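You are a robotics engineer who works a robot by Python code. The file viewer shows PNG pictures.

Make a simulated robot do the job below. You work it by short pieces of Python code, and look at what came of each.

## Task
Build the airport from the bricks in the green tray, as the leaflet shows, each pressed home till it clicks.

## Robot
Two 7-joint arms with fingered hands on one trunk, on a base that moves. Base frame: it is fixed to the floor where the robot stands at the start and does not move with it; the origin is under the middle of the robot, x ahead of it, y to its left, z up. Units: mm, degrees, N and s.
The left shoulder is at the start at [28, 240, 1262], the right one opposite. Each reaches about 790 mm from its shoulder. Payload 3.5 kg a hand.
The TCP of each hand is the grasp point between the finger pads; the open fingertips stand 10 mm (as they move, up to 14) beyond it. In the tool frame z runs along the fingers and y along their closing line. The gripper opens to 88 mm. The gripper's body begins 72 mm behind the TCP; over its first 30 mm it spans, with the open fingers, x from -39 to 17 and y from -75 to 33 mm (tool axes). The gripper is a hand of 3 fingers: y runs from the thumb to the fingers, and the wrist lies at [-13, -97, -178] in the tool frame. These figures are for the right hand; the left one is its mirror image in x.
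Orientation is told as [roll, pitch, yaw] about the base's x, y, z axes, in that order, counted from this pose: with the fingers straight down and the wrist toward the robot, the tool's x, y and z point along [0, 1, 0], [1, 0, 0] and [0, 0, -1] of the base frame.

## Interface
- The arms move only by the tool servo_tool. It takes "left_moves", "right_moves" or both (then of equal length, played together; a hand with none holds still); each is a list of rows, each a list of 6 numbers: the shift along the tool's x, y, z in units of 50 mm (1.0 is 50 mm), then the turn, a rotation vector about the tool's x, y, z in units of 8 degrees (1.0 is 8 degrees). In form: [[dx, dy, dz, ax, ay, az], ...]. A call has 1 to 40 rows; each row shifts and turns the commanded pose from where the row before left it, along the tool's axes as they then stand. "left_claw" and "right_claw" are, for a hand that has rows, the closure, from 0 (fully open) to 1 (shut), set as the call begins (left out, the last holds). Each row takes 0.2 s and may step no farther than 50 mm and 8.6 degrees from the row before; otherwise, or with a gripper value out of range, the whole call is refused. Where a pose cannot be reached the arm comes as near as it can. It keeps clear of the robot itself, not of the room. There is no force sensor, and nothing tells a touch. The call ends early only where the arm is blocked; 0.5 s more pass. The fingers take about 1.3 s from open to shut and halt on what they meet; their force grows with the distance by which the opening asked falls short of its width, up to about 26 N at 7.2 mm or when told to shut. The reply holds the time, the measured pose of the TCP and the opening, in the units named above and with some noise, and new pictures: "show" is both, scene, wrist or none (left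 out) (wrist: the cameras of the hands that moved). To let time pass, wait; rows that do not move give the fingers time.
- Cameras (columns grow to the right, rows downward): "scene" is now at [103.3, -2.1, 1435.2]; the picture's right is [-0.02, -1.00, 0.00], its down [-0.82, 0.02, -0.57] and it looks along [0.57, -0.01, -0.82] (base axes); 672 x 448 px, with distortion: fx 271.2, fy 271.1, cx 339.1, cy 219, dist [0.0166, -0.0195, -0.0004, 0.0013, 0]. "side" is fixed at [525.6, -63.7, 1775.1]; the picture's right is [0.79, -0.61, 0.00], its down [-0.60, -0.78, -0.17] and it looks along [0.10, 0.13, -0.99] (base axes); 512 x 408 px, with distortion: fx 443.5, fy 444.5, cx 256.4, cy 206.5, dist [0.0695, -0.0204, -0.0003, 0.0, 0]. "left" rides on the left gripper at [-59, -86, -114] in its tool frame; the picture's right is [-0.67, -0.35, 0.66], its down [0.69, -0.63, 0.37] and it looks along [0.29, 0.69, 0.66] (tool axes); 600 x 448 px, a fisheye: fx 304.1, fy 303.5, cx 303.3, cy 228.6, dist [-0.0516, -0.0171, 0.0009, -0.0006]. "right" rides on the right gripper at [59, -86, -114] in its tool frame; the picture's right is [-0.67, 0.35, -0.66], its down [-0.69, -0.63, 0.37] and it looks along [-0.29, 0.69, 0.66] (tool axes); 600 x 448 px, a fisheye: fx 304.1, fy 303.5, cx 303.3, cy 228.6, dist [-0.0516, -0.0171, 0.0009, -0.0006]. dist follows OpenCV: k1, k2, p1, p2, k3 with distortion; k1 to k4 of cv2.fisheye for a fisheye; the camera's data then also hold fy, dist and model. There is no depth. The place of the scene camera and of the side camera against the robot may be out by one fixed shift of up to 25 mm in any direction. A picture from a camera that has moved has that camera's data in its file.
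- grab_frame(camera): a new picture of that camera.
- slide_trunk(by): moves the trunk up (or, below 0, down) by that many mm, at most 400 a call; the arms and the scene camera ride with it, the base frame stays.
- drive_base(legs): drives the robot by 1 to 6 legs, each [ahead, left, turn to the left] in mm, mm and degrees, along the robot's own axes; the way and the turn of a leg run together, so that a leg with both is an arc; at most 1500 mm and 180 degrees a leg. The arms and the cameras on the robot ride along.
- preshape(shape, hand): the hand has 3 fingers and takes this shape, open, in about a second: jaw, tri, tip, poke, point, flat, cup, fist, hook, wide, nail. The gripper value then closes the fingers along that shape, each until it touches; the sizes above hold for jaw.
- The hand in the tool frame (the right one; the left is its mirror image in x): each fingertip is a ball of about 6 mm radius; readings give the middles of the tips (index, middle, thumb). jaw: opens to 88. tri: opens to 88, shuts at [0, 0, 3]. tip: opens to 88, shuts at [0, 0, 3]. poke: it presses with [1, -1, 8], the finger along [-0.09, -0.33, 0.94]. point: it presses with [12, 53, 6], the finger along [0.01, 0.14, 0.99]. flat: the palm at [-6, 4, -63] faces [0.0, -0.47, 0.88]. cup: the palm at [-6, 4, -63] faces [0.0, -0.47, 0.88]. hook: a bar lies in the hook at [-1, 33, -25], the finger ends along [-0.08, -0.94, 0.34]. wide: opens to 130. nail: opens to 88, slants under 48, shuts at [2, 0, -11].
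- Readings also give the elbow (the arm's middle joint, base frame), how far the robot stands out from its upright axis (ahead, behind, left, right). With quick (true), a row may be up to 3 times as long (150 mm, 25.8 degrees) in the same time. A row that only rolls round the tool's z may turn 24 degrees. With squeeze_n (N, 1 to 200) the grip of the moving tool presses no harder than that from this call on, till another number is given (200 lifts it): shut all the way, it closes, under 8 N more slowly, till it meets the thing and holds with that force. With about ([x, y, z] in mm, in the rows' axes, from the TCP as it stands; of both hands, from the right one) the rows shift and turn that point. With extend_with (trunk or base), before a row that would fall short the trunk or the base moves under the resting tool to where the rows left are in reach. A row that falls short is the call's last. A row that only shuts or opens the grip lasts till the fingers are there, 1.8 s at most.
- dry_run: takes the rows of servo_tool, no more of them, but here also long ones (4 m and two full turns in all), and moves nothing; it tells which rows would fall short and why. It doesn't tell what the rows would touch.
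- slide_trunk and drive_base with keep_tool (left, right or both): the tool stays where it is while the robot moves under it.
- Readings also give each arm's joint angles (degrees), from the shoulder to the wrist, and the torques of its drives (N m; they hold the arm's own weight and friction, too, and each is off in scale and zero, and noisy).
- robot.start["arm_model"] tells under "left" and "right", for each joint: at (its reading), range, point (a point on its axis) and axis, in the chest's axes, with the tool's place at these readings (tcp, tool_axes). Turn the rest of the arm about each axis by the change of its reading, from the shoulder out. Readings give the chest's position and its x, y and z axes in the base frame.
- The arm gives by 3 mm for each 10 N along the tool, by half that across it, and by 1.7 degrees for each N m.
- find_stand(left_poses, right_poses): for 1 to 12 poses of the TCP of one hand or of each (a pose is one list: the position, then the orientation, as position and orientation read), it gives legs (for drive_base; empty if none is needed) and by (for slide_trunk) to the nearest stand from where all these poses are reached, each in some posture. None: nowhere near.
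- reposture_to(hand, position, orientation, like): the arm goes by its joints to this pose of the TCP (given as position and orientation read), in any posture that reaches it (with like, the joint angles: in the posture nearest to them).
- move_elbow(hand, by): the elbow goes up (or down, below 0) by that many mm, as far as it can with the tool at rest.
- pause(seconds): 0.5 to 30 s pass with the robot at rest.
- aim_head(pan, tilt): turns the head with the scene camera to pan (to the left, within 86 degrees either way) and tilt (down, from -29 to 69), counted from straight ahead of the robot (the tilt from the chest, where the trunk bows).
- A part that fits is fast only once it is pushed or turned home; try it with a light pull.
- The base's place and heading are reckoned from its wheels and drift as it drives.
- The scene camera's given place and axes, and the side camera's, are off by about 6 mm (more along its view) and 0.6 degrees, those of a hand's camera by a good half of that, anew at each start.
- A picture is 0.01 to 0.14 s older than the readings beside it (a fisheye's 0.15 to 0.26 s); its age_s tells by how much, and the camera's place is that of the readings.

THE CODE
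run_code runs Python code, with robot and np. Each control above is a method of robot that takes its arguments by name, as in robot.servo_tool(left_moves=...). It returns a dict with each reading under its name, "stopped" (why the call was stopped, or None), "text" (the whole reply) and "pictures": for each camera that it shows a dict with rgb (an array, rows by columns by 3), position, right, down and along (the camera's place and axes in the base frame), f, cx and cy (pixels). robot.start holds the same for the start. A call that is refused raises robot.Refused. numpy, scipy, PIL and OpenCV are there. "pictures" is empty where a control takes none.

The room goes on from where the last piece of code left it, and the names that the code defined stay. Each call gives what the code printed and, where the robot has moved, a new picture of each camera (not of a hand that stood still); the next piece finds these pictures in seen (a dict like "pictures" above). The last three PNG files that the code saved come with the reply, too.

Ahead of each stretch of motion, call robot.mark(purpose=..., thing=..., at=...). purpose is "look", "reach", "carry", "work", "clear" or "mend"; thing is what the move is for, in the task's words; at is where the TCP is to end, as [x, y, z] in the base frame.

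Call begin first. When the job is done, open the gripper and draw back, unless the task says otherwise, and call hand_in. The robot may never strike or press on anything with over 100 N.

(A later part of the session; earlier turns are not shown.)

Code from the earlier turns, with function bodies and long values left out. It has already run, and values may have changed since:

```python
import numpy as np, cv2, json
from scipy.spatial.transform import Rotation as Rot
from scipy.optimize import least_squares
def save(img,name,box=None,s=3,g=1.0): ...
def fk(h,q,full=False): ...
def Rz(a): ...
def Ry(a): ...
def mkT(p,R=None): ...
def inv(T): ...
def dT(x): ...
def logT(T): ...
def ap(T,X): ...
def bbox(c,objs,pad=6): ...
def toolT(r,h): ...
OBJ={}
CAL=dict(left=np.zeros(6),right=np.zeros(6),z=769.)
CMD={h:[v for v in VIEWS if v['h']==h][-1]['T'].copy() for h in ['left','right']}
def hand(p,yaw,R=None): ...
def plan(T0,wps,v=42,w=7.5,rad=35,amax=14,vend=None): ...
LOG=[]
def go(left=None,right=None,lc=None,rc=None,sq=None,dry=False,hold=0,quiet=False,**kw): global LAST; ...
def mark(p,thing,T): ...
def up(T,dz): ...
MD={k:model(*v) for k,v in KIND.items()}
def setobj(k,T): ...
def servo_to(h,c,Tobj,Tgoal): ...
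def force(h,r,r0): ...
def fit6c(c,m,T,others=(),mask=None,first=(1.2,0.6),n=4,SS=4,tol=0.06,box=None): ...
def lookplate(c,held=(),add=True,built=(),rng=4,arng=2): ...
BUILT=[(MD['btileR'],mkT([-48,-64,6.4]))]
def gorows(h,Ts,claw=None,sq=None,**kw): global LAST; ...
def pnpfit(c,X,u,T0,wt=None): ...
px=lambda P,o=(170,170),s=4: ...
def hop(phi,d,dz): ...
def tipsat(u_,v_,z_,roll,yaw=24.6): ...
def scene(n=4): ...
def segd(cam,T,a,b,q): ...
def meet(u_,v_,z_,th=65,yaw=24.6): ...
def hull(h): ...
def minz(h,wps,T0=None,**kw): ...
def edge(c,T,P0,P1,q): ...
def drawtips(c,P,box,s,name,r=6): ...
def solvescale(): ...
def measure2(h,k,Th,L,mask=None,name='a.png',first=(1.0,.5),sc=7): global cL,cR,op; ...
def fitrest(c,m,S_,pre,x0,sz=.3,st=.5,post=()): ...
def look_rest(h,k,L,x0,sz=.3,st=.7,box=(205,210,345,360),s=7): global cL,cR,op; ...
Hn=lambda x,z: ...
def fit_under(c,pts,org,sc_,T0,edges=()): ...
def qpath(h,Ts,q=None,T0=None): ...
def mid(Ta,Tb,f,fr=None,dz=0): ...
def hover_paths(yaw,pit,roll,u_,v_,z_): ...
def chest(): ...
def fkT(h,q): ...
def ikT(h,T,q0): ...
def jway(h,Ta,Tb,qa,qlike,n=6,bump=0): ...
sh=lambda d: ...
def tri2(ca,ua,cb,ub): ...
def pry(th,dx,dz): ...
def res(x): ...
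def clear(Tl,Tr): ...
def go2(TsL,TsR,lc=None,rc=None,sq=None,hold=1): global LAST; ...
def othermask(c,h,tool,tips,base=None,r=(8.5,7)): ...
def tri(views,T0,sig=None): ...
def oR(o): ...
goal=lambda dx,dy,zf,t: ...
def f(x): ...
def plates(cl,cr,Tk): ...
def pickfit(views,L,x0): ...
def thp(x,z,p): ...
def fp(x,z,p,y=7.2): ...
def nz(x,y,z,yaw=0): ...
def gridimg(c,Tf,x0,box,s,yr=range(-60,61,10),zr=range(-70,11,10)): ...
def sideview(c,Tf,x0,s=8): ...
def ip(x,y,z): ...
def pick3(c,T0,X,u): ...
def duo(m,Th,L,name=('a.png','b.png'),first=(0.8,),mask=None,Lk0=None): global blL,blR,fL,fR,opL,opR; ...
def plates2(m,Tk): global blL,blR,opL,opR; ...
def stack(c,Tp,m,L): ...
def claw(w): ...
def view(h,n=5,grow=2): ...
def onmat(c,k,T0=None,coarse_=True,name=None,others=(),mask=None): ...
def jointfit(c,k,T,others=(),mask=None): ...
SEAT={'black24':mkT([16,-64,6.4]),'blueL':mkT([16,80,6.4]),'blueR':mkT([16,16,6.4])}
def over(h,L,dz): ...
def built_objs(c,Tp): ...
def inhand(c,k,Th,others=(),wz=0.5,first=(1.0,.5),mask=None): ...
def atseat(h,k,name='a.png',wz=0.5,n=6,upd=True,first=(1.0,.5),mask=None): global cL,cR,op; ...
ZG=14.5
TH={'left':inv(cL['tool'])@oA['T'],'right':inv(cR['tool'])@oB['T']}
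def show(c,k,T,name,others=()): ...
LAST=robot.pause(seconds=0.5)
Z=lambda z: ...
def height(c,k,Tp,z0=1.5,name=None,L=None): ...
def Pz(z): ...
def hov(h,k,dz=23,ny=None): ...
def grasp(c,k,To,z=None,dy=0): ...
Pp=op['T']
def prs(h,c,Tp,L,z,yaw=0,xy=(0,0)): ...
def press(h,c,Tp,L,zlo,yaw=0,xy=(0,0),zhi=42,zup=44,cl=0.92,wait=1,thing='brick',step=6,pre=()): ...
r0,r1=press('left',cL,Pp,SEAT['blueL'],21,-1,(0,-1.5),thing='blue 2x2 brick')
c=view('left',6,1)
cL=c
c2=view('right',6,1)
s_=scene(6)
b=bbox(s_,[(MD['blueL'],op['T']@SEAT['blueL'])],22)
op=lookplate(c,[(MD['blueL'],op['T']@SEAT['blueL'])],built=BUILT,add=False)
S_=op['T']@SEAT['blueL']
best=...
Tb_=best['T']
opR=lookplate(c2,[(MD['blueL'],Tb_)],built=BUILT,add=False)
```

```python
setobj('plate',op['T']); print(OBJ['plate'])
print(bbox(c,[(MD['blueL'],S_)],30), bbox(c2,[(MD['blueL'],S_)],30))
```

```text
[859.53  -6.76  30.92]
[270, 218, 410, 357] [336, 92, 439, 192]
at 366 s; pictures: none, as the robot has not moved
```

```python
H=15.85
X=[[-H,H,19.2],[-H,-H,19.2],[H,-H,19.2],[H,-H,0],[-H,-H,0],[8,-8,23.5],[-8,-8,23.5]]
u=px([[400,774],[728,574],[528,234],[578,242],[772,552],[465,365],[582,545]],(270,218),7)
Tb_=pnpfit(c,X,u,S_@mkT([0,0,6],Ry(-25)),[1,1,1,.6,.6,1,1]); print(logT(inv(S_)@Tb_))
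o6=fit6c(c,MD['blueL'],Tb_,others=built_objs(c,op['T']),first=(.5,)); print(logT(inv(S_)@o6['T']),o6['rms'])
show(c,'blueL',Tb_,'a.png',built_objs(c,op['T'])); show(c2,'blueL',Tb_,'b.png',built_objs(c2,op['T']))
for TT in (Tb_,o6['T']):
    print('tips rel brick',ap(inv(TT)@c['tool'],LAST['left_fingertips']).round(1))
    print('bottom corners rel seat',ap(inv(S_)@TT,np.array([[-16,-16,0],[-16,16,0],[16,-16,0],[16,16,0.]])).round(1))
```

```text
res [-0.4 -0.2  0.3 -0.1 -1.2 -0.4  0.4  0.3  0.1  0.   1.2  0.5 -0.3  0. ]
[  0.33  -2.02   8.33   6.17 -22.7   -6.03]
[  0.87  -1.72   7.     5.41 -21.72  -5.97] 4.140988219546123
tips rel brick [[16.8 -1.9 27.1]
 [14.8 12.  25.4]
 [-2.3  1.6 35.7]]
bottom corners rel seat [[-15.6 -15.9   0.3]
 [-13.   15.8   4.3]
 [ 13.7 -19.8  12.4]
 [ 16.3  11.8  16.4]]
tips rel brick [[16.4 -2.5 28.8]
 [14.4 11.4 27.2]
 [-2.8  1.  37.1]]
bottom corners rel seat [[-15.2 -15.7  -0.6]
 [-12.6  16.    3. ]
 [ 14.3 -19.5  11. ]
 [ 17.   12.2  14.6]]
at 366 s; pictures: a.png, b.png
```

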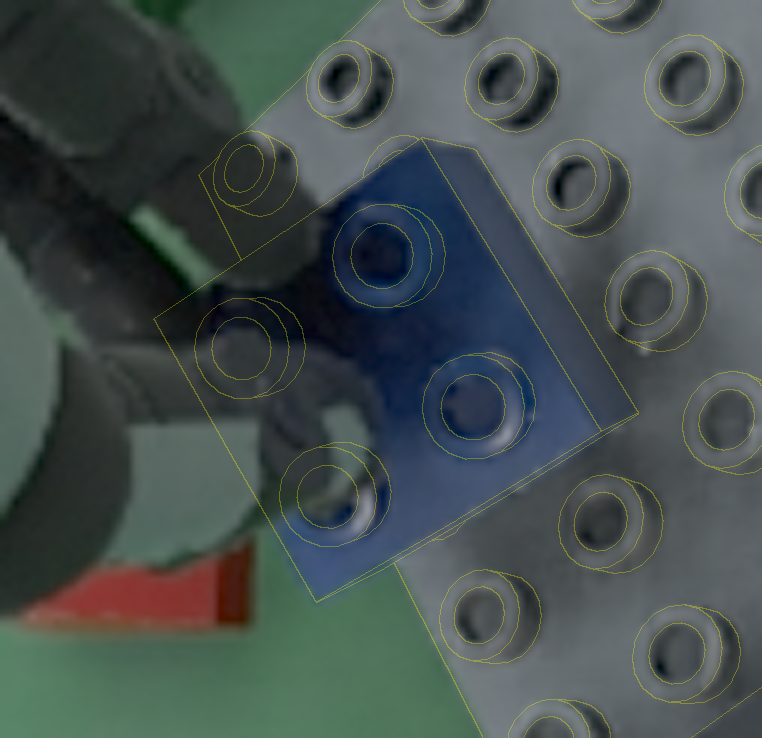

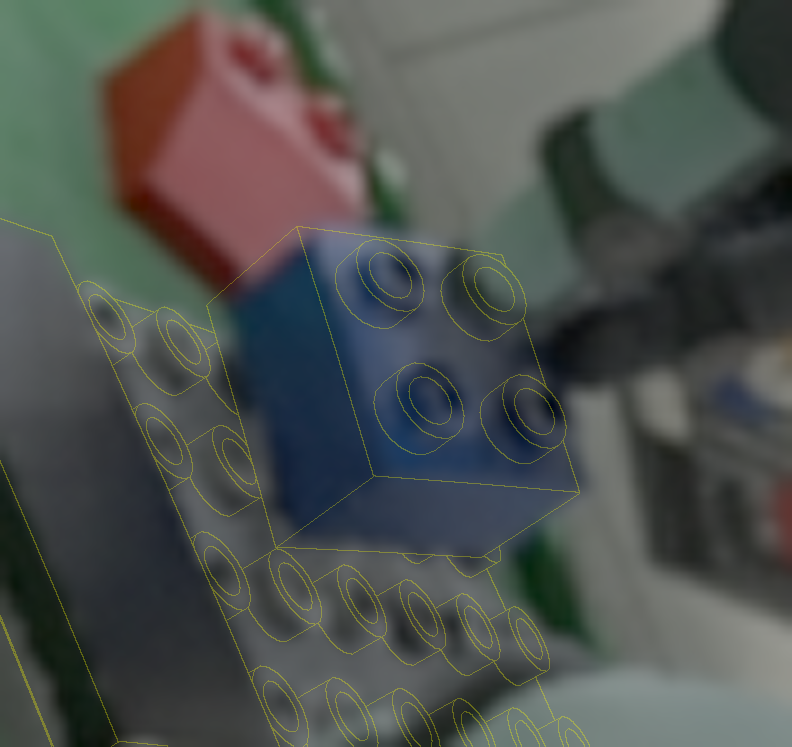

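```python
Tq=up(CMD['left'],1.0)
mark('mend','blue 2x2 brick',Tq)
r=gorows('left',[Tq]*5,claw=claw(46),sq=10)
c=view('left',6,1); cL=c
op=lookplate(c,[(MD['blueL'],S_@mkT([0,0,3]))],built=BUILT,add=False); S_=op['T']@SEAT['blueL']
o6=fit6c(c,MD['blueL'],S_@dT([0.5,-1,4.3,0,0,-4]),others=built_objs(c,op['T']),first=(2.0,1.0,.5)); print(logT(inv(S_)@o6['T']),o6['rms'])
show(c,'blueL',o6['T'],'a.png',built_objs(c,op['T']))
```

```text
left t 366.6 stop None pos [830.0, 66.0, 817.4] err [-0.56 -0.15  0.45] w 43.2 tips [[-5.3, 28.2, 4.6], [9.7, 29.2, 4.3], [-0.8, -29.7, 3.7]] tq [14.61, 6.14, 2.78, -2.21, -0.27, -0.15, -0.03]
 plate search [1.5  1.   0.25] [860.05  -5.78 766.02   0.07  -0.07  30.95] rms 4.33
[-0.31 -1.8  -0.66 -5.55  8.53 -5.51] 8.68444082154024
at 367 s; pictures: scene, left, side, a.png
```

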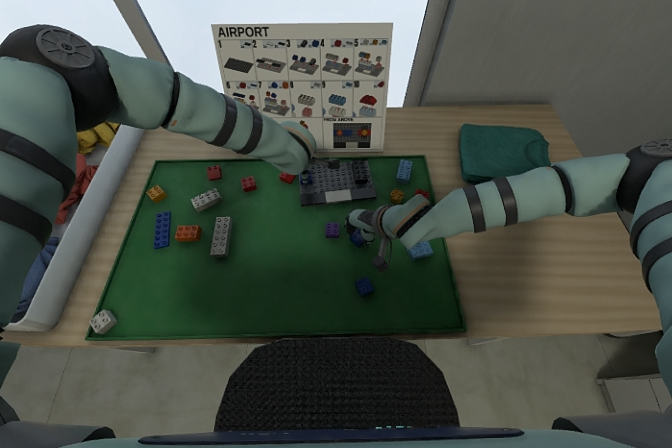

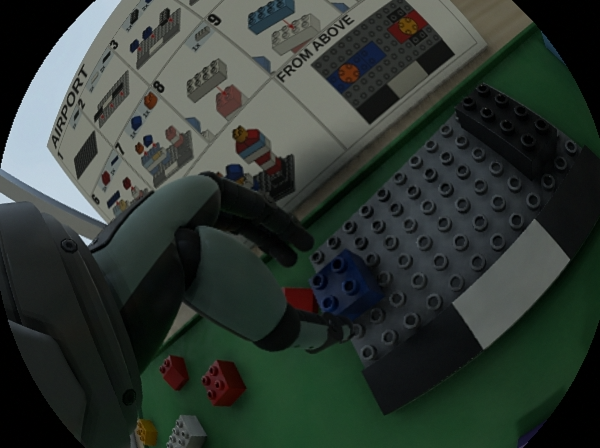

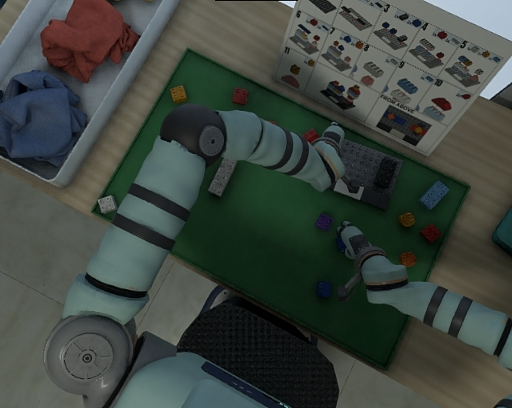

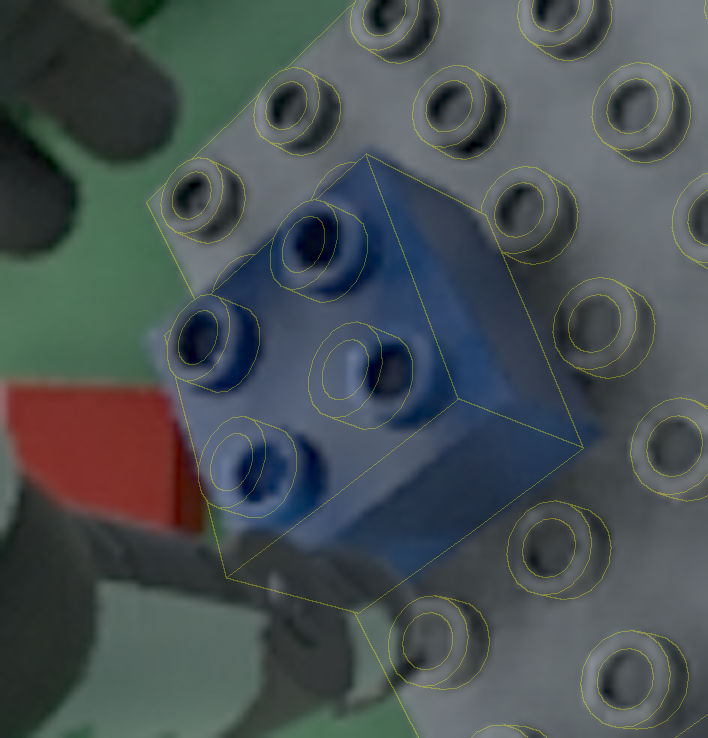

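```python
c=view('left',8,1); cL=c
op=lookplate(c,[(MD['blueL'],S_@mkT([0,0,3]))],built=BUILT,add=False); S_=op['T']@SEAT['blueL']
res=[]
for x0 in ([0,0,3.3,0,0,0],[0,-1,3.3,0,-4,2],[0,0,2,0,0,2]):
    o6=fit6c(c,MD['blueL'],S_@dT(x0),others=built_objs(c,op['T']),first=(1.0,.5)); print(logT(inv(S_)@o6['T']),o6['rms']); res.append(o6)
o6=min(res,key=lambda o:o['rms'])
show(c,'blueL',o6['T'],'a.png',built_objs(c,op['T']))
b=bbox(c,[(MD['blueL'],S_)],22); save(c['rgb'],'b.png',b,8,0.5); print(b)
```

```text
plate search [1.5  1.   0.25] [860.05  -5.78 766.02   0.07  -0.08  30.94] rms 4.33
[  5.94  -0.08  -5.34 -11.54  -0.8   -8.23] 9.159677952717853
[-1.3  -2.9   2.96  1.37 -0.01 -1.4 ] 4.870417137678803
[-1.29 -2.89  2.93  1.28  0.07 -1.38] 5.1557984984244625
[280, 227, 403, 349]
at 367 s; pictures: a.png, b.png
```

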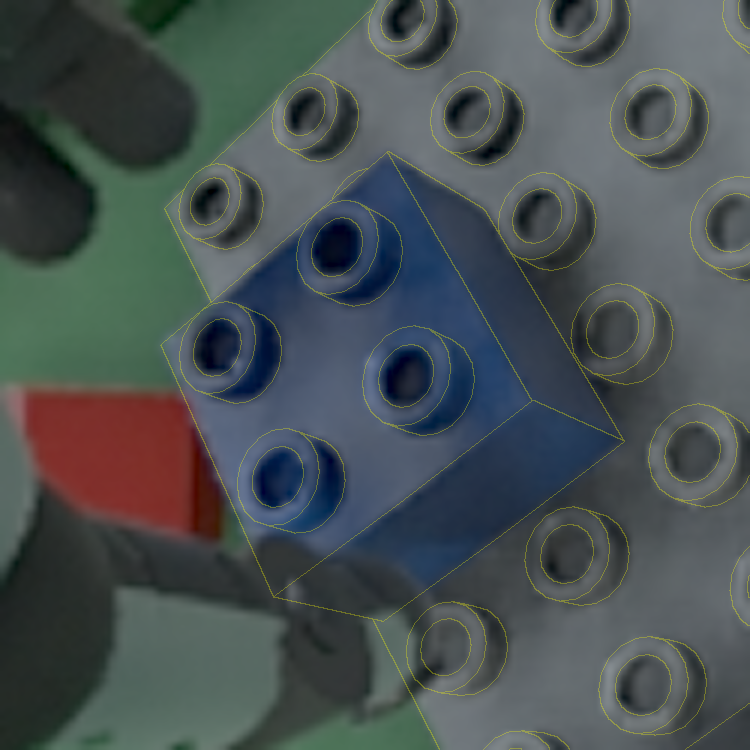

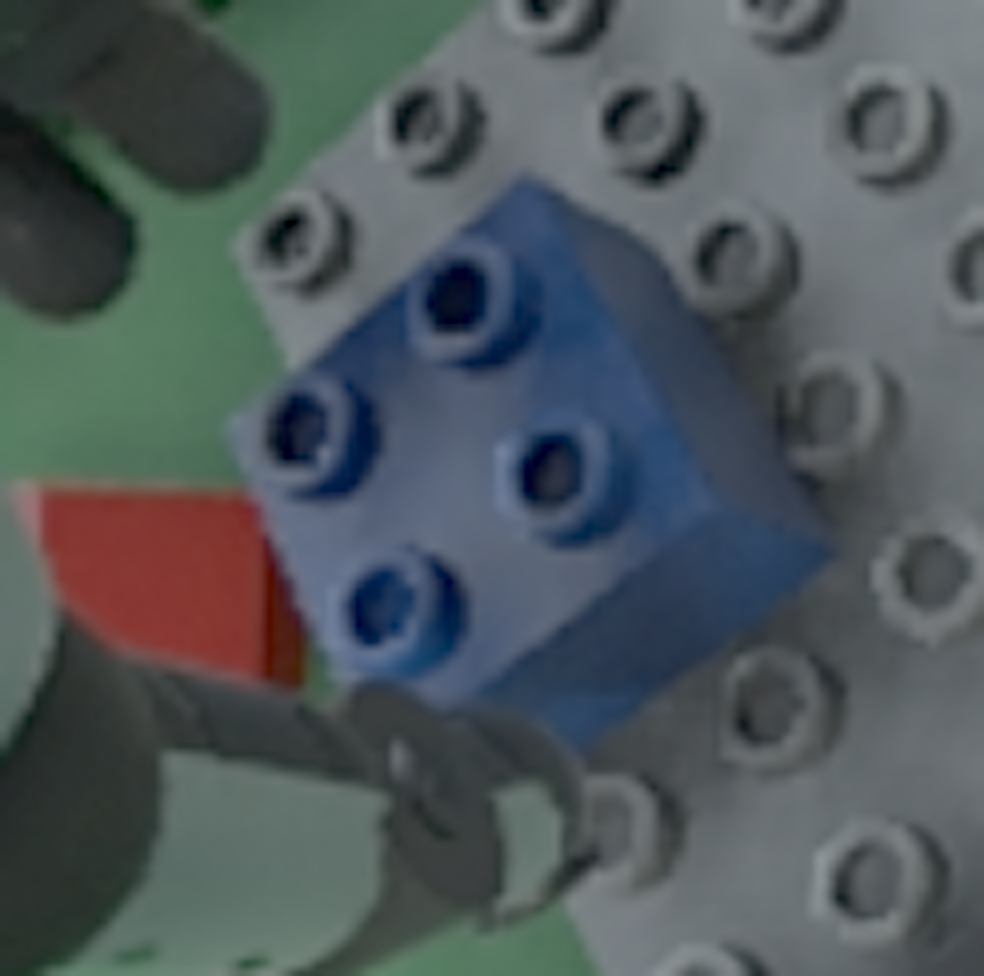

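```python
def force2(h,r,r0):
    p,Rt,P,A=fk(h,r[h+'_joint angles'],True); J=np.cross(A,(p-P)/1000); Rc=np.array(r['chest axes']).T
    dt=np.array(r[h+'_joint torques'])-np.array(r0[h+'_joint torques']); w=1/np.array([.6,.5,.3,.35,.12,.1,.08])
    F=np.linalg.lstsq(J*w[:,None],-dt*w,rcond=None)[0]
    return Rz(-OBJ['plate'][2])@Rc@F, (dt+J@F).round(2)
for i,(h,C,r) in enumerate(LOG):
    e=toolT(r,h)[:3,3]-C[:3,3]
    if e[2]>6.5:
        # nearest free reading of the same hand after it
        nx=[(C2,r2) for h2,C2,r2 in LOG[i+1:i+6] if h2==h and abs(toolT(r2,h)[2,3]-C2[2,3])<4.5 and np.linalg.norm(C2[:3,3]-C[:3,3])<45]
        if nx:
            C2,r2=nx[0]; Rt=C[:3,:3]; e2=toolT(r2,h)[:3,3]-C2[:3,3]
            er=np.degrees(Rot.from_matrix(Rt.T@toolT(r,h)[:3,:3]).as_rotvec()); er2=np.degrees(Rot.from_matrix(C2[:3,:3].T@toolT(r2,h)[:3,:3]).as_rotvec())
            F,res=force2(h,r,r2)
            print(i,h,round(r['time_s']),'defl tool',(Rt.T@(e-e2)).round(1),'rot',(er-er2).round(1),'F tool',(Rt.T@Rz(OBJ['plate'][2])@F).round(1),'res',res,'w',r[h+'_width'])
```

```text
26 right 52 defl tool [-0.1  1.  -4.5] rot [-0.6  0.   0.1] F tool [  0.3   3.2 -13.6] res [-0.12  0.12  1.08 -0.3   0.3   0.01  0.03] w 7.9
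27 right 53 defl tool [ 0.9  1.1 -8.9] rot [-1.   0.2  0.1] F tool [  0.4   5.2 -21.1] res [ 0.16  0.01  1.77 -0.62  0.51  0.01  0.01] w 8.0
28 right 57 defl tool [  0.7   1.2 -12. ] rot [-1.1  0.3  0.2] F tool [  1.1   4.2 -26.8] res [-0.28  0.01  1.73 -0.47  0.46  0.02  0.02] w 8.1
32 left 63 defl tool [ 1.6 -0.2 -5.1] rot [-0.4  0.   0.1] F tool [-1.   1.7 -9.9] res [ 0.91 -0.3   0.44 -0.76  0.28 -0.07  0.06] w 34.4
33 left 64 defl tool [-0.9  0.3 -7.5] rot [ 0.3 -0.1  0.1] F tool [ -1.1  -4.  -16.6] res [ 0.02 -0.6   0.56 -0.49  0.2  -0.04 -0.  ] w 34.9
34 left 65 defl tool [ 0.5  1.7 -8.4] rot [-0.3  0.1 -0.1] F tool [ -0.9   1.8 -16. ] res [ 0.58 -1.59  0.92 -0.8   0.34 -0.17  0.06] w 20.7
110 right 204 defl tool [  1.6   3.3 -16.3] rot [-0.7  0.5  0.1] F tool [ -0.1   2.3 -32.2] res [-0.29  0.27  1.96 -0.6   0.43  0.03  0.04] w 8.2
111 right 205 defl tool [ 0.4  2.6 -5.6] rot [-0.2  0.1  0.1] F tool [-0.5  1.4 -6.6] res [-0.27  0.52  0.57  0.03  0.15  0.02  0.06] w 8.2
118 right 222 defl tool [ 1.5  0.1 -4. ] rot [ 0.2  0.1 -0. ] F tool [  0.3  -2.1 -12.7] res [-0.44  0.26  0.3  -0.05  0.07  0.05 -0.02] w 40.8
119 right 223 defl tool [ 0.6  1.2 -3.2] rot [ 0.4 -0.1  0.1] F tool [-0.1 -1.7 -9.2] res [-0.42  0.17  0.28 -0.05  0.06  0.05 -0.04] w 40.8
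144 left 281 defl tool [ 0.6  3.6 -8.6] rot [-1.2  0.   0.2] F tool [  6.5   4.5 -20.6] res [-0.09  1.56  0.33 -0.21  0.06  0.23 -0.19] w 14.7
160 left 310 defl tool [ -1.4   0.9 -12.7] rot [-0.3  0.   0.1] F tool [  1.6   1.4 -24.7] res [-1.28  0.11  0.47 -0.05  0.03 -0.05  0.05] w 7.5
183 right 348 defl tool [-0.7  0.  -6.2] rot [0.  0.2 0.1] F tool [ 0.6  3.1 -8.1] res [-1.06  0.33  0.46 -0.05  0.04 -0.01  0.06] w 51.3
194 left 364 defl tool [ -0.1   3.8 -11.7] rot [-0.7 -0.1 -0.1] F tool [  4.1  10.3 -24. ] res [ 0.6   1.06 -0.5   0.84 -0.29  0.15  0.03] w 7.6
at 367 s; pictures: none, as the robot has not moved
```

```python
for i in (26,27,28,110,111,144,160,194):
    h,C,r=LOG[i]; Tt=toolT(r,h); tips=ap(Tt,np.array(r[h+'_fingertips']))
    print(i,h,round(r['time_s']),'tip centre z over mat',(tips[:,2]-CAL['z']).round(1),r[h+'_fingertips'])
seen_sh=set()
for i,(h,C,r) in enumerate(LOG):
    f=np.array(r[h+'_fingertips'])
    if abs(f[0,1]-f[1,1])>6 or abs(f[0,2]-f[1,2])>6:
        key=(h,round(r[h+'_width']/6),round(f[0,2]/4))
        if key not in seen_sh: seen_sh.add(key); print(i,h,round(r['time_s']),r[h+'_width'],r[h+'_fingertips'])
```

```text
26 right 52 tip centre z over mat [16.8 17.7 18.5] [[4.7, 8.8, 3.6], [-8.3, 8.8, 2.8], [0.1, -10.9, 1.7]]
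27 right 53 tip centre z over mat [16.3 17.2 17. ] [[4.7, 8.8, 3.6], [-8.6, 7.7, 2.7], [-0.3, -11.3, 2.6]]
28 right 57 tip centre z over mat [15.9 16.8 15.9] [[4.7, 8.8, 3.6], [-8.6, 7.7, 2.7], [-0.4, -12.2, 3.2]]
110 right 204 tip centre z over mat [17.8 17.2 17.9] [[4.5, 7.0, 2.9], [-9.3, 8.4, 3.5], [0.0, -9.2, 2.6]]
111 right 205 tip centre z over mat [21.2 20.8 20.4] [[5.0, 9.0, 2.8], [-9.1, 10.0, 3.2], [-0.9, -11.2, 3.5]]
144 left 281 tip centre z over mat [16.7 45.1 16.6] [[-2.6, 9.4, -11.9], [7.1, -3.2, -40.7], [-1.8, -14.3, -12.4]]
160 left 310 tip centre z over mat [15.7 17.9 17.4] [[-5.1, 9.1, 3.8], [8.3, 8.6, 1.7], [1.6, -8.6, 2.1]]
194 left 364 tip centre z over mat [35.8 37.  35.8] [[-5.5, 9.3, 2.9], [9.1, 7.4, 1.8], [-1.2, -11.0, 2.7]]
7 right 18 42.7 [[0.1, 28.2, -11.3], [-8.1, -3.0, -39.4], [-0.2, -26.8, -11.4]]
9 right 20 31.6 [[1.6, 20.2, -10.9], [-8.1, -3.0, -39.4], [1.0, -21.7, -10.9]]
10 right 22 0.0 [[4.4, 3.4, -10.4], [-8.3, -3.2, -39.0], [1.4, -9.4, -12.5]]
14 right 29 34.7 [[1.7, 22.3, -11.5], [-8.1, -2.5, -39.6], [1.2, -23.6, -12.1]]
21 right 40 0.0 [[3.2, -18.8, -9.1], [-7.5, -10.3, -3.4], [-0.7, 21.1, -10.3]]
22 right 41 0.0 [[2.5, -15.5, -5.3], [-8.0, -6.8, -1.4], [-0.1, 19.6, -8.3]]
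37 left 71 38.6 [[-1.1, 25.0, -10.7], [6.8, -2.7, -39.7], [0.4, -25.7, -11.0]]
39 left 73 31.4 [[-1.7, 20.8, -10.6], [6.8, -2.7, -39.7], [-1.2, -21.1, -11.9]]
40 left 74 24.7 [[-1.8, 17.2, -10.7], [6.6, -3.3, -42.6], [-1.0, -20.8, -12.6]]
42 left 79 25.3 [[-2.3, 19.5, -9.8], [6.9, -3.4, -40.2], [-1.6, -20.5, -9.9]]
45 left 82 46.1 [[-1.1, 29.2, -10.9], [6.8, -2.7, -39.0], [0.0, -30.1, -11.1]]
50 left 95 40.6 [[-0.2, 26.0, -10.6], [7.7, -2.8, -39.4], [0.2, -26.5, -11.3]]
72 left 131 16.9 [[-1.6, 13.2, -11.9], [7.0, -2.7, -47.8], [-2.1, -14.0, -11.5]]
73 left 132 9.5 [[-3.0, 9.4, -11.2], [7.3, -3.4, -39.3], [-2.3, -10.9, -11.9]]
84 left 152 7.9 [[-2.5, 8.6, -10.9], [7.3, -2.5, -44.4], [-2.3, -9.8, -12.8]]
146 left 286 5.4 [[-0.9, 5.5, 3.0], [7.1, -3.2, -40.7], [-0.7, -10.2, 2.1]]
148 left 292 39.7 [[-1.3, 25.2, -9.9], [8.0, -3.4, -38.9], [-0.8, -27.1, -11.2]]
at 367 s; pictures: none, as the robot has not moved
```

```python
Tb_=o6['T'].copy(); d=ap(Tb_,[0,0,10.])-c['position']; d/=np.linalg.norm(d)
zz=logT(inv(S_)@Tb_)[2]; Tb_[:3,3]+=d*((4.0-zz)/d[2]); x=logT(inv(S_)@Tb_); print(x)
Tb_=S_@mkT([x[0],x[1],4.0],Rz(x[5]))
G=grasp(c,'blueL',Tb_)
mark('mend','blue 2x2 brick',G)
r=go(left=[up(G,8),G],rad=4,v=14,amax=8)
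r=gorows('left',[G]*3,claw=claw(14),sq=10)
TH['left']=inv(G)@CMD['left']@inv(hand([0.4,-1.15,ZG],-3.9))
G2=S_@mkT([0,0,7.5])@inv(Tb_)@G
r=go(left=[up(G,2.5),G2],v=3,amax=3,rad=1,hold=2)
c,T,S_=atseat('left','blueL')
```

```text
[-1.94 -3.33  4.    1.37 -0.01 -1.4 ]
left n 4 t 367.8 stop None pos [834.2, 65.9, 791.5] err [ 0.03 -0.42  0.18] [0.07 0.28 0.18] w 43.2 tips [[-5.3, 28.2, 4.6], [9.7, 29.2, 4.3], [-0.8, -29.7, 3.7]] elb [564.4, 143.7, 1175.9] q [97.5, 27.4, -121.6, 80.3, 61.6, -48.2, 121.2] tq [14.57, 5.38, 2.94, -2.15, -0.23, -0.07, -0.04] chest z 1164.7
left t 369.4 stop None pos [833.8, 66.2, 792.6] err [-0.37 -0.12  1.28] w 16.4 tips [[-5.0, 14.8, 4.1], [8.1, 15.9, 4.4], [-0.2, -17.9, 3.0]] tq [13.34, 5.11, 2.39, -0.89, -0.01, 0.18, -0.04]
left n 5 t 370.4 stop None pos [833.2, 69.3, 794.6] err [-0.93 -0.9  -0.23] [-0.43  0.15 -0.22] w 18.1 tips [[-5.0, 14.8, 4.1], [8.1, 15.9, 4.4], [1.0, -18.5, 2.9]] elb [563.9, 144.7, 1176.1] q [97.8, 28.2, -121.4, 81.0, 62.0, -48.6, 121.9] tq [15.06, 6.29, 2.86, -2.08, -0.25, -0.1, -0.02] chest z 1164.7
 plate search [0.5  1.5  0.75] [859.01  -5.89 766.18   0.05   0.03  31.15] rms 4.57
 in hand: fit vs before [-0.56  1.07 -2.08  0.25  2.79 -3.89] rms 3.7
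 rel seat [-0.94 -0.68  6.37 -0.19  2.97 -4.62] | by hold [ 0.38 -1.28  7.4  -0.44  0.2  -0.73]
at 370 s; pictures: scene, left, side, a.png
```

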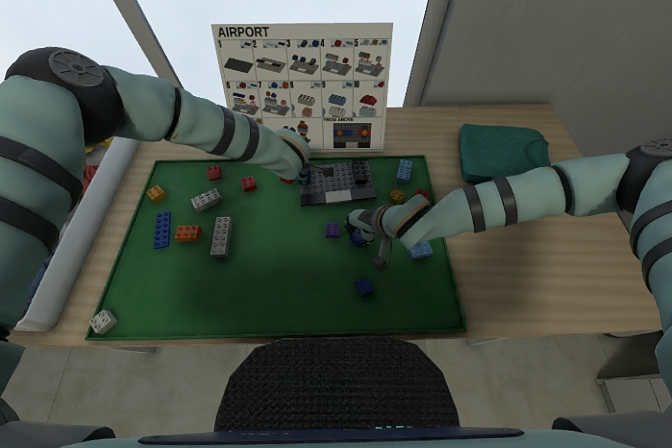

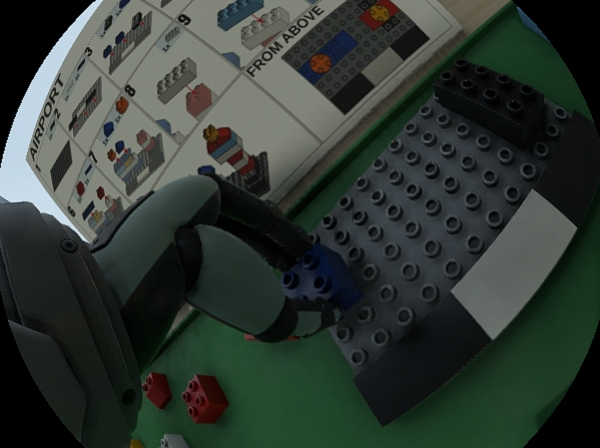

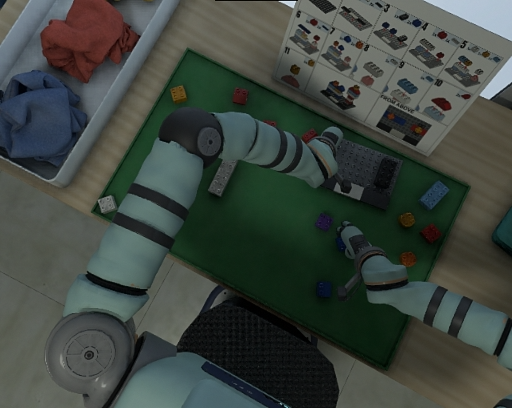

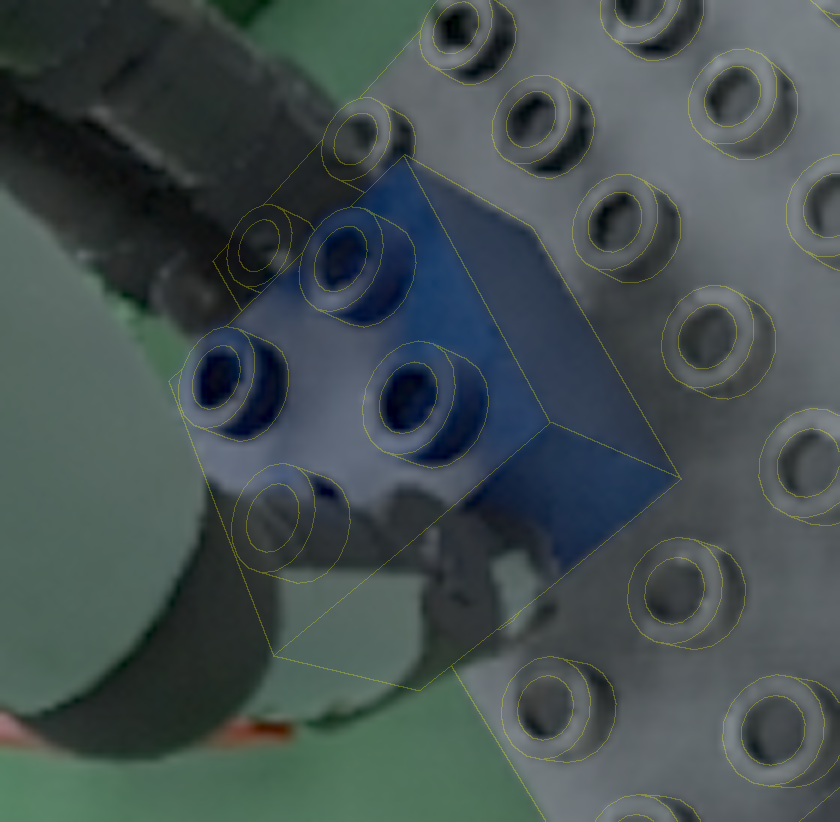

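```python
A1=servo_to('left',c,T,S_@mkT([0,0,6.0]))
mark('mend','blue 2x2 brick',A1)
r=go(left=[A1],v=3,w=2.5,amax=3,hold=2)
c,T,S_=atseat('left','blueL')
print(force2('left',r,r1))
```

```text
left n 5 t 371.5 stop None pos [833.0, 69.9, 796.0] err [-0.98 -1.07  1.47] [-0.11  0.18 -0.12] w 18.1 tips [[-5.0, 14.8, 4.1], [8.1, 15.9, 4.4], [1.0, -18.5, 2.9]] elb [566.1, 136.4, 1176.6] q [97.7, 26.4, -122.1, 81.5, 60.6, -54.8, 131.2] tq [15.12, 6.44, 2.83, -1.83, -0.24, -0.19, -0.05] chest z 1167.0
 plate search [1.   1.   0.75] [859.29  -6.23 766.46   0.01   0.03  31.22] rms 4.56
 in hand: fit vs before [ 0.83  0.63 -1.78 -0.68  0.45 -0.72] rms 3.9
 rel seat [ 0.55  0.43  5.65 -0.39  0.27 -0.67] | by hold [ 0.4   0.25  6.54  0.29 -0.17  0.05]
(array([ 2.32, -1.55, -3.18]), array([ 0.03,  0.47, -0.12,  0.3 , -0.1 ,  0.04,  0.04]))
at 372 s; pictures: scene, left, side, a.png
```

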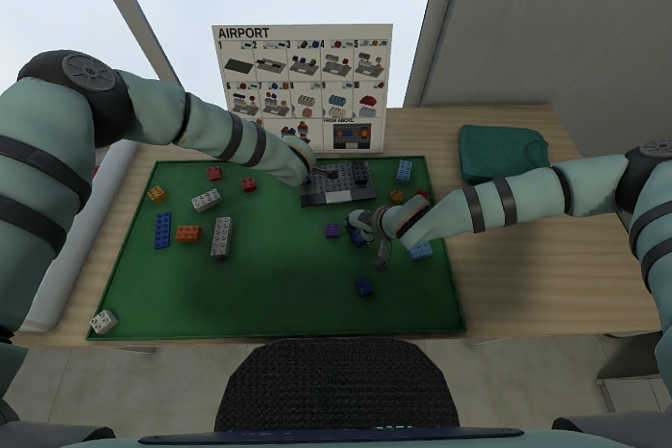

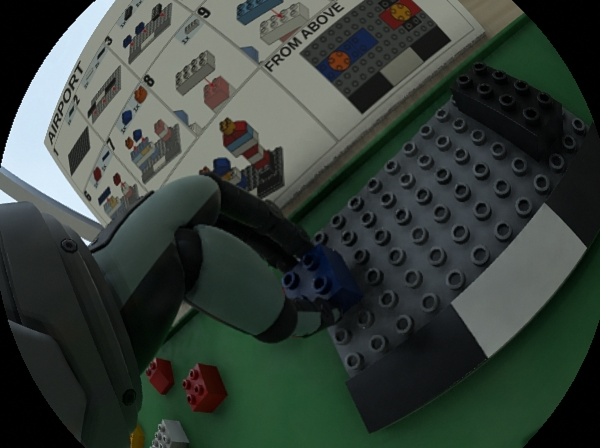

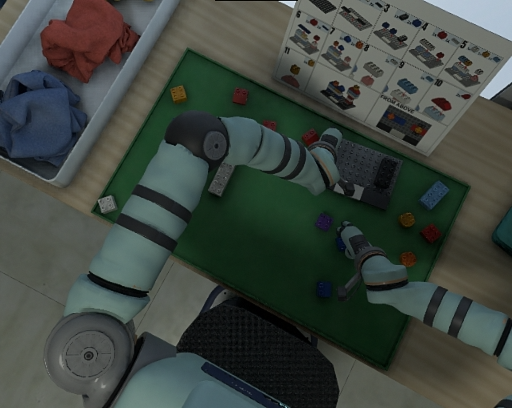

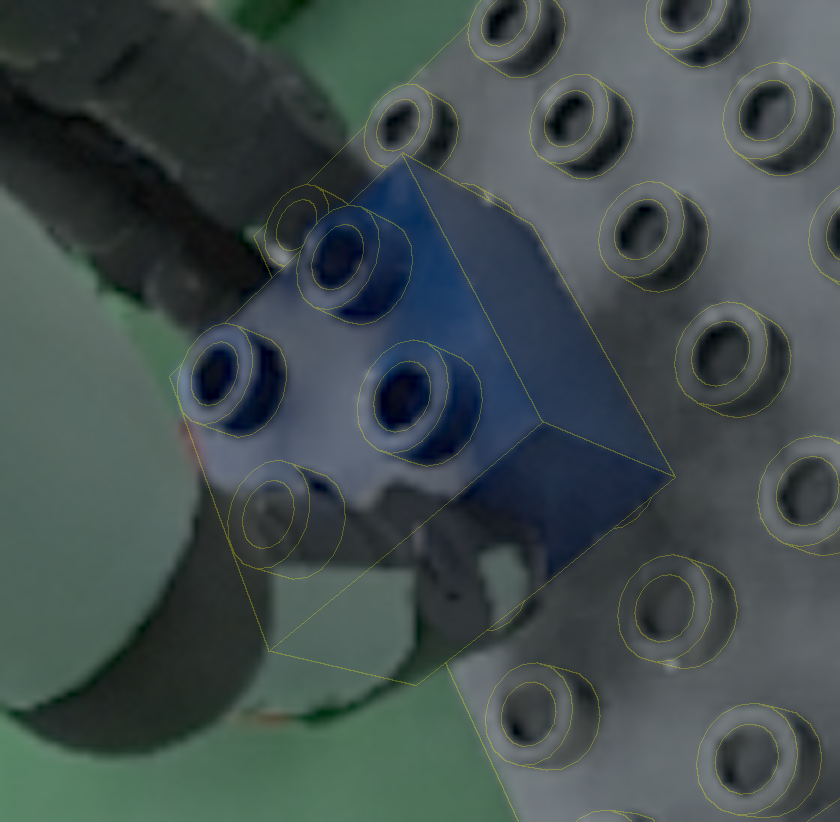

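```python
Tt=S_@dT([0.4,0.5,5.9,-0.2,0.1,-0.5])
A1=servo_to('left',c,Tt,S_@mkT([0,0,4.5])); A2=servo_to('left',c,Tt,S_@mkT([0,0,0.3])); rh=LAST
A3=up(A2,3); A4=prs('left',c,op['T'],SEAT['blueL'],44,10,(0,0))
mark('carry','blue 2x2 brick',A2)
ra=gorows('left',[A1,mid(A1,A2,.5),A2,A2],show='wrist')
mark('clear','blue 2x2 brick',A4)
rb=gorows('left',[A3,A3,A3]+plan(A3,[up(A3,14),A4],rad=6)+[A4]*2,claw=claw(40))
print(force2('left',ra,rh))
def picview(h,r):
    c=dict(r['pictures'][h]); return c
c=view('left',8,1); cL=c
op=lookplate(c,[(MD['blueL'],S_@mkT([0,0,3]))],built=BUILT,add=False); S_=op['T']@SEAT['blueL']
o6=fit6c(c,MD['blueL'],S_@dT([0,0,2.5,0,0,0]),others=built_objs(c,op['T']),first=(1.0,.5)); print(logT(inv(S_)@o6['T']),o6['rms'])
o=height(c,'blueL',op['T'],3,'a.png')
```

```text
left t 372.7 stop None pos [832.3, 69.5, 789.8] err [-1.61 -0.79  0.87] w 17.0 tips [[-4.4, 15.6, 3.5], [8.6, 16.8, 3.8], [0.1, -16.7, 2.9]] tq [11.99, 3.67, 2.15, 0.31, 0.16, 0.49, -0.03]
left t 374.8 stop None pos [831.1, 70.1, 815.9] err [-0.92 -1.33 -0.48] w 40.1 tips [[-5.2, 25.5, 2.3], [9.2, 25.9, 3.0], [-0.1, -27.4, 1.5]] tq [14.95, 5.54, 2.77, -2.15, -0.34, -0.15, -0.03]
(array([1.88, 1.78, 5.9 ]), array([ 0.1 , -0.48, -0.17,  0.29, -0.11, -0.07,  0.03]))
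 plate search [0.   0.   0.25] [859.53  -7.35 766.06   0.04  -0.01  30.74] rms 4.24
[ 0.77  1.06  1.14  0.36 -1.65  0.13] 4.196142965800697
 on seat [-0.02  0.04  2.43 -0.52 -1.53  0.1 ] rms 4.42
at 375 s; pictures: scene, left, side, a.png
```

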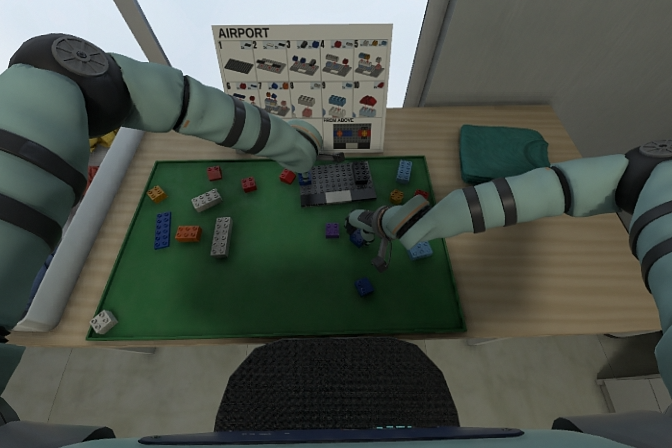

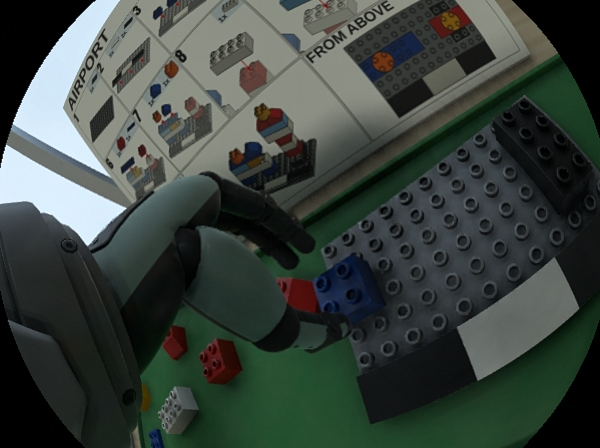

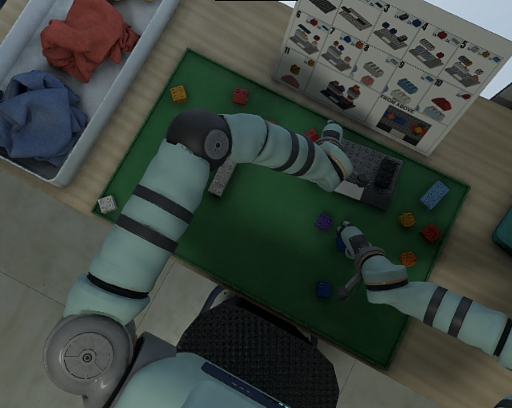

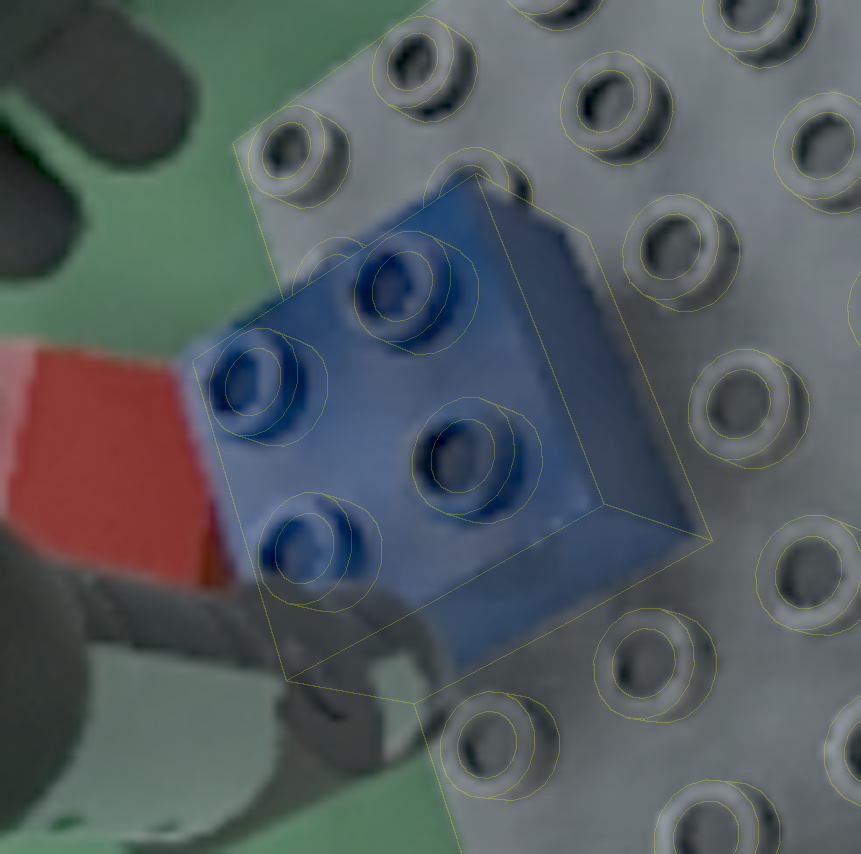

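```python
def tipfit(h,targets,a=8.6):
    s=1 if h=='right' else -1
    tips=np.array([[5.2*s,a-.6,3],[-8.9*s,a-.7,3],[0,-a-.8,3]])
    def f(x): return (ap(hand([x[0],x[1],0],x[2]),tips)[:,:2]-np.array(targets,float)).ravel()
    best=min((least_squares(f,[0,0,y0]) for y0 in (-120,-60,0,60,120)),key=lambda s:s.cost)
    return best.x,best.fun.reshape(3,2).round(1)
print(tipfit('left',[[8,-8],[8,8],[-8,-8]]), tipfit('right',[[8,8],[8,-8],[-8,8]]))
def press(h,c,Tp,L,zlo,yaw=0,xy=(0,0),zhi=41,zup=44,cl=0.95,wait=1,thing='brick',step=6,pre=(),back=0.08,lift=True,zc=34):
    """close the fingers on the way down, press on the studs, lift off"""
    B1=prs(h,c,Tp,L,zhi,yaw,xy); Bc=up(B1,zc-zhi); B2=up(B1,zlo-zhi)@mkT([0,-back*(zc-zlo),0]); B3=up(B1,zup-zhi)
    Ts=plan(CMD[h],list(pre)+[B1]); Ts+= [B1]*max(0,wait+2-len(Ts))
    mark('work',thing,B2)
    r0=gorows(h,Ts+plan(B1,[Bc,B2],v=step,amax=step,rad=1),claw=cl,sq=200,show='wrist')
    if not lift: return r0,[Bc,B3]
    r1=gorows(h,plan(B2,[Bc,B3],v=14,amax=10,rad=1)+[B3]*2)
    F,res=force2(h,r0,r1); print(' press force',F.round(1),'TCP over seat',(ap(inv(Tp@L),np.array(r0[h+'_position']))).round(1)); return r0,r1
x,_=tipfit('left',[[8,-8],[8,8],[-8,-8]])
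r0,r1=press('left',cL,op['T'],SEAT['blueL'],16,x[2],x[:2],thing='blue 2x2 brick')
c=view('left',8,1); cL=c
op=lookplate(c,[(MD['blueL'],S_)],built=BUILT,add=False)
o=height(c,'blueL',op['T'],1,'a.png')
save(r0['pictures']['left']['rgb'],'b.png',[240,200,420,380],5,0.55)
```

```text
(array([ 0.84, -4.36, 13.17]), array([[ 1.8,  0.4],
       [-1.5, -1.9],
       [-0.3,  1.5]])) (array([  0.84,   4.36, -13.17]), array([[ 1.8, -0.4],
       [-1.5,  1.9],
       [-0.3, -1.5]]))
left t 376.9 stop None pos [831.7, 63.7, 801.4] err [-2.62 -2.39 12.38] w 3.4 tips [[-5.6, 3.8, 2.1], [9.3, 5.7, 2.0], [0.6, -7.5, 3.3]] tq [5.26, 1.95, -0.17, 1.1, 0.58, 1.43, -0.08]
left t 378.2 stop None pos [834.0, 66.0, 816.2] err [-1.36 -1.09 -0.83] w 3.5 tips [[-5.4, 8.7, 4.6], [9.1, 9.4, 4.4], [0.0, -8.9, 3.0]] tq [14.56, 5.51, 2.8, -2.6, -0.26, -0.17, -0.07]
 press force [-2.6  3.9 22. ] TCP over seat [-3.6 -4.7 28.9]
 PLATE MOVED [ 3.7  -0.17 -0.34  0.1   0.03 -1.38]
 plate search [ 3.5   0.   -1.25] [862.79  -5.   765.72   0.09   0.06  29.55] rms 4.37
 on seat [-0.01  0.03  0.79  0.84 -0.77  0.18] rms 4.03
at 378 s; pictures: scene, left, side, a.png, b.png
```

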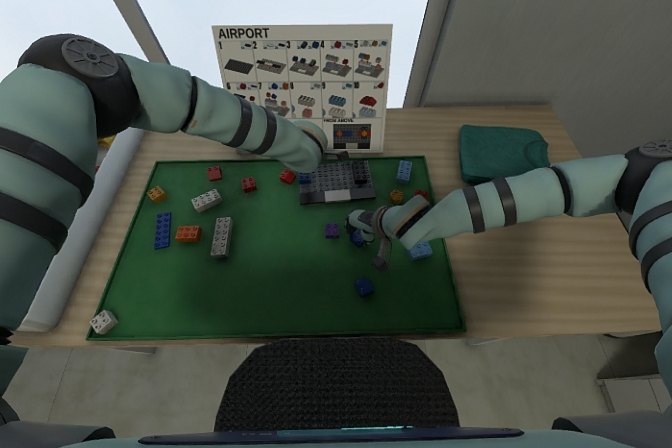

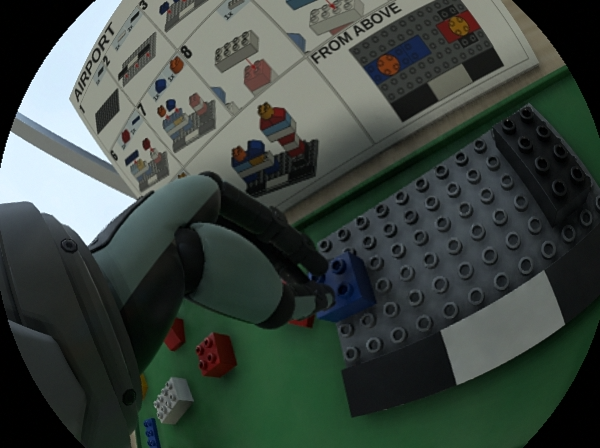

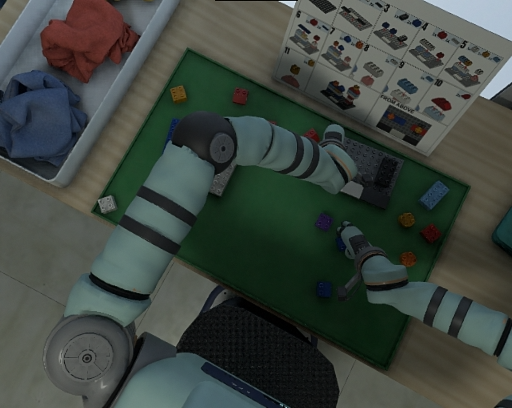

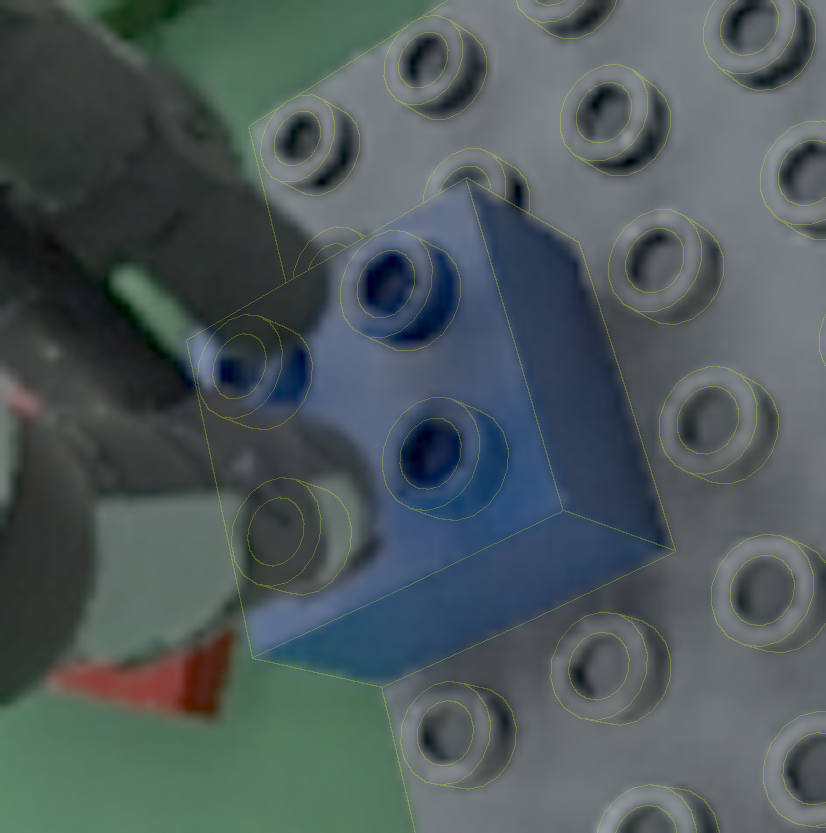

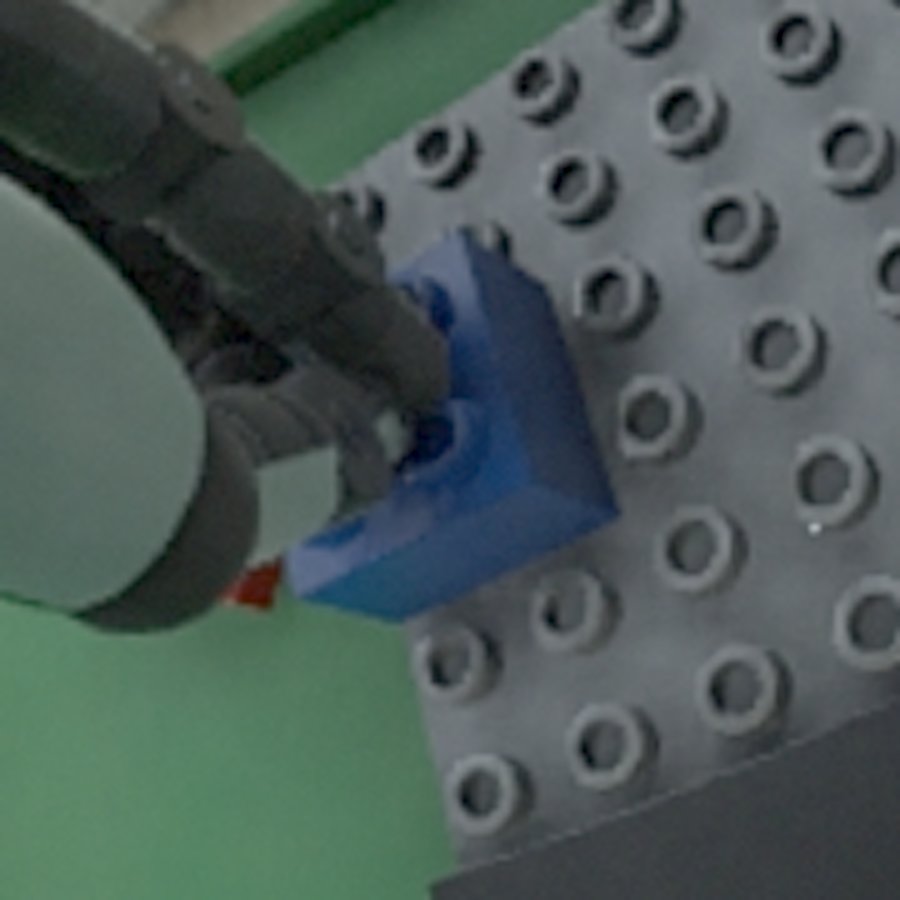

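```python
c=view('left',16,1); cL=c
op=lookplate(c,[(MD['blueL'],S_)],built=BUILT,add=False); S_=op['T']@SEAT['blueL']
o=height(c,'blueL',op['T'],0.5)
o6=fit6c(c,MD['blueL'],S_@dT([0,0,0.5,0,0,0]),others=built_objs(c,op['T']),first=(1.0,.5)); print(logT(inv(S_)@o6['T']),o6['rms'])
for k,i in (('btileR',0),('wtile',1),('btileL',2)):
    L=BUILT[i][1]; print(logT(L)); height(c,k,op['T'],0.3,None,L)
height(c,'black24',op['T'],1.3)
b=bbox(c,[(MD['blueL'],S_)],14); save(c['rgb'],'a.png',b,10,0.45)
c2=view('right',16,1); b=bbox(c2,[(MD['blueL'],S_)],14); save(c2['rgb'],'b.png',b,13,0.45)
```

```text
plate search [0.   0.5  0.25] [862.8   -5.   765.71   0.09   0.06  29.55] rms 4.39
 on seat [-0.    0.03  0.67  0.71 -0.64  0.19] rms 4.09
[ 1.23  1.35 -1.86  0.9  -0.23  0.66] 3.5871729138945687
[-48.  -64.    6.4   0.    0.    0. ]
 on seat [-0.01 -0.01 -4.06  2.92 -2.56  0.1 ] rms 2.18
[-48.    0.    6.4   0.    0.    0. ]
 on seat [-0.08 -0.03  0.23 -0.1  -1.35 -0.04] rms 2.09
[-48.   64.    6.4   0.    0.    0. ]
 on seat [-0.03  0.06 -0.17 -1.29  0.92  0.13] rms 1.64
 on seat [-0.02 -0.05  1.32  5.29  0.26 -0.16] rms 4.84
at 378 s; pictures: a.png, b.png
```

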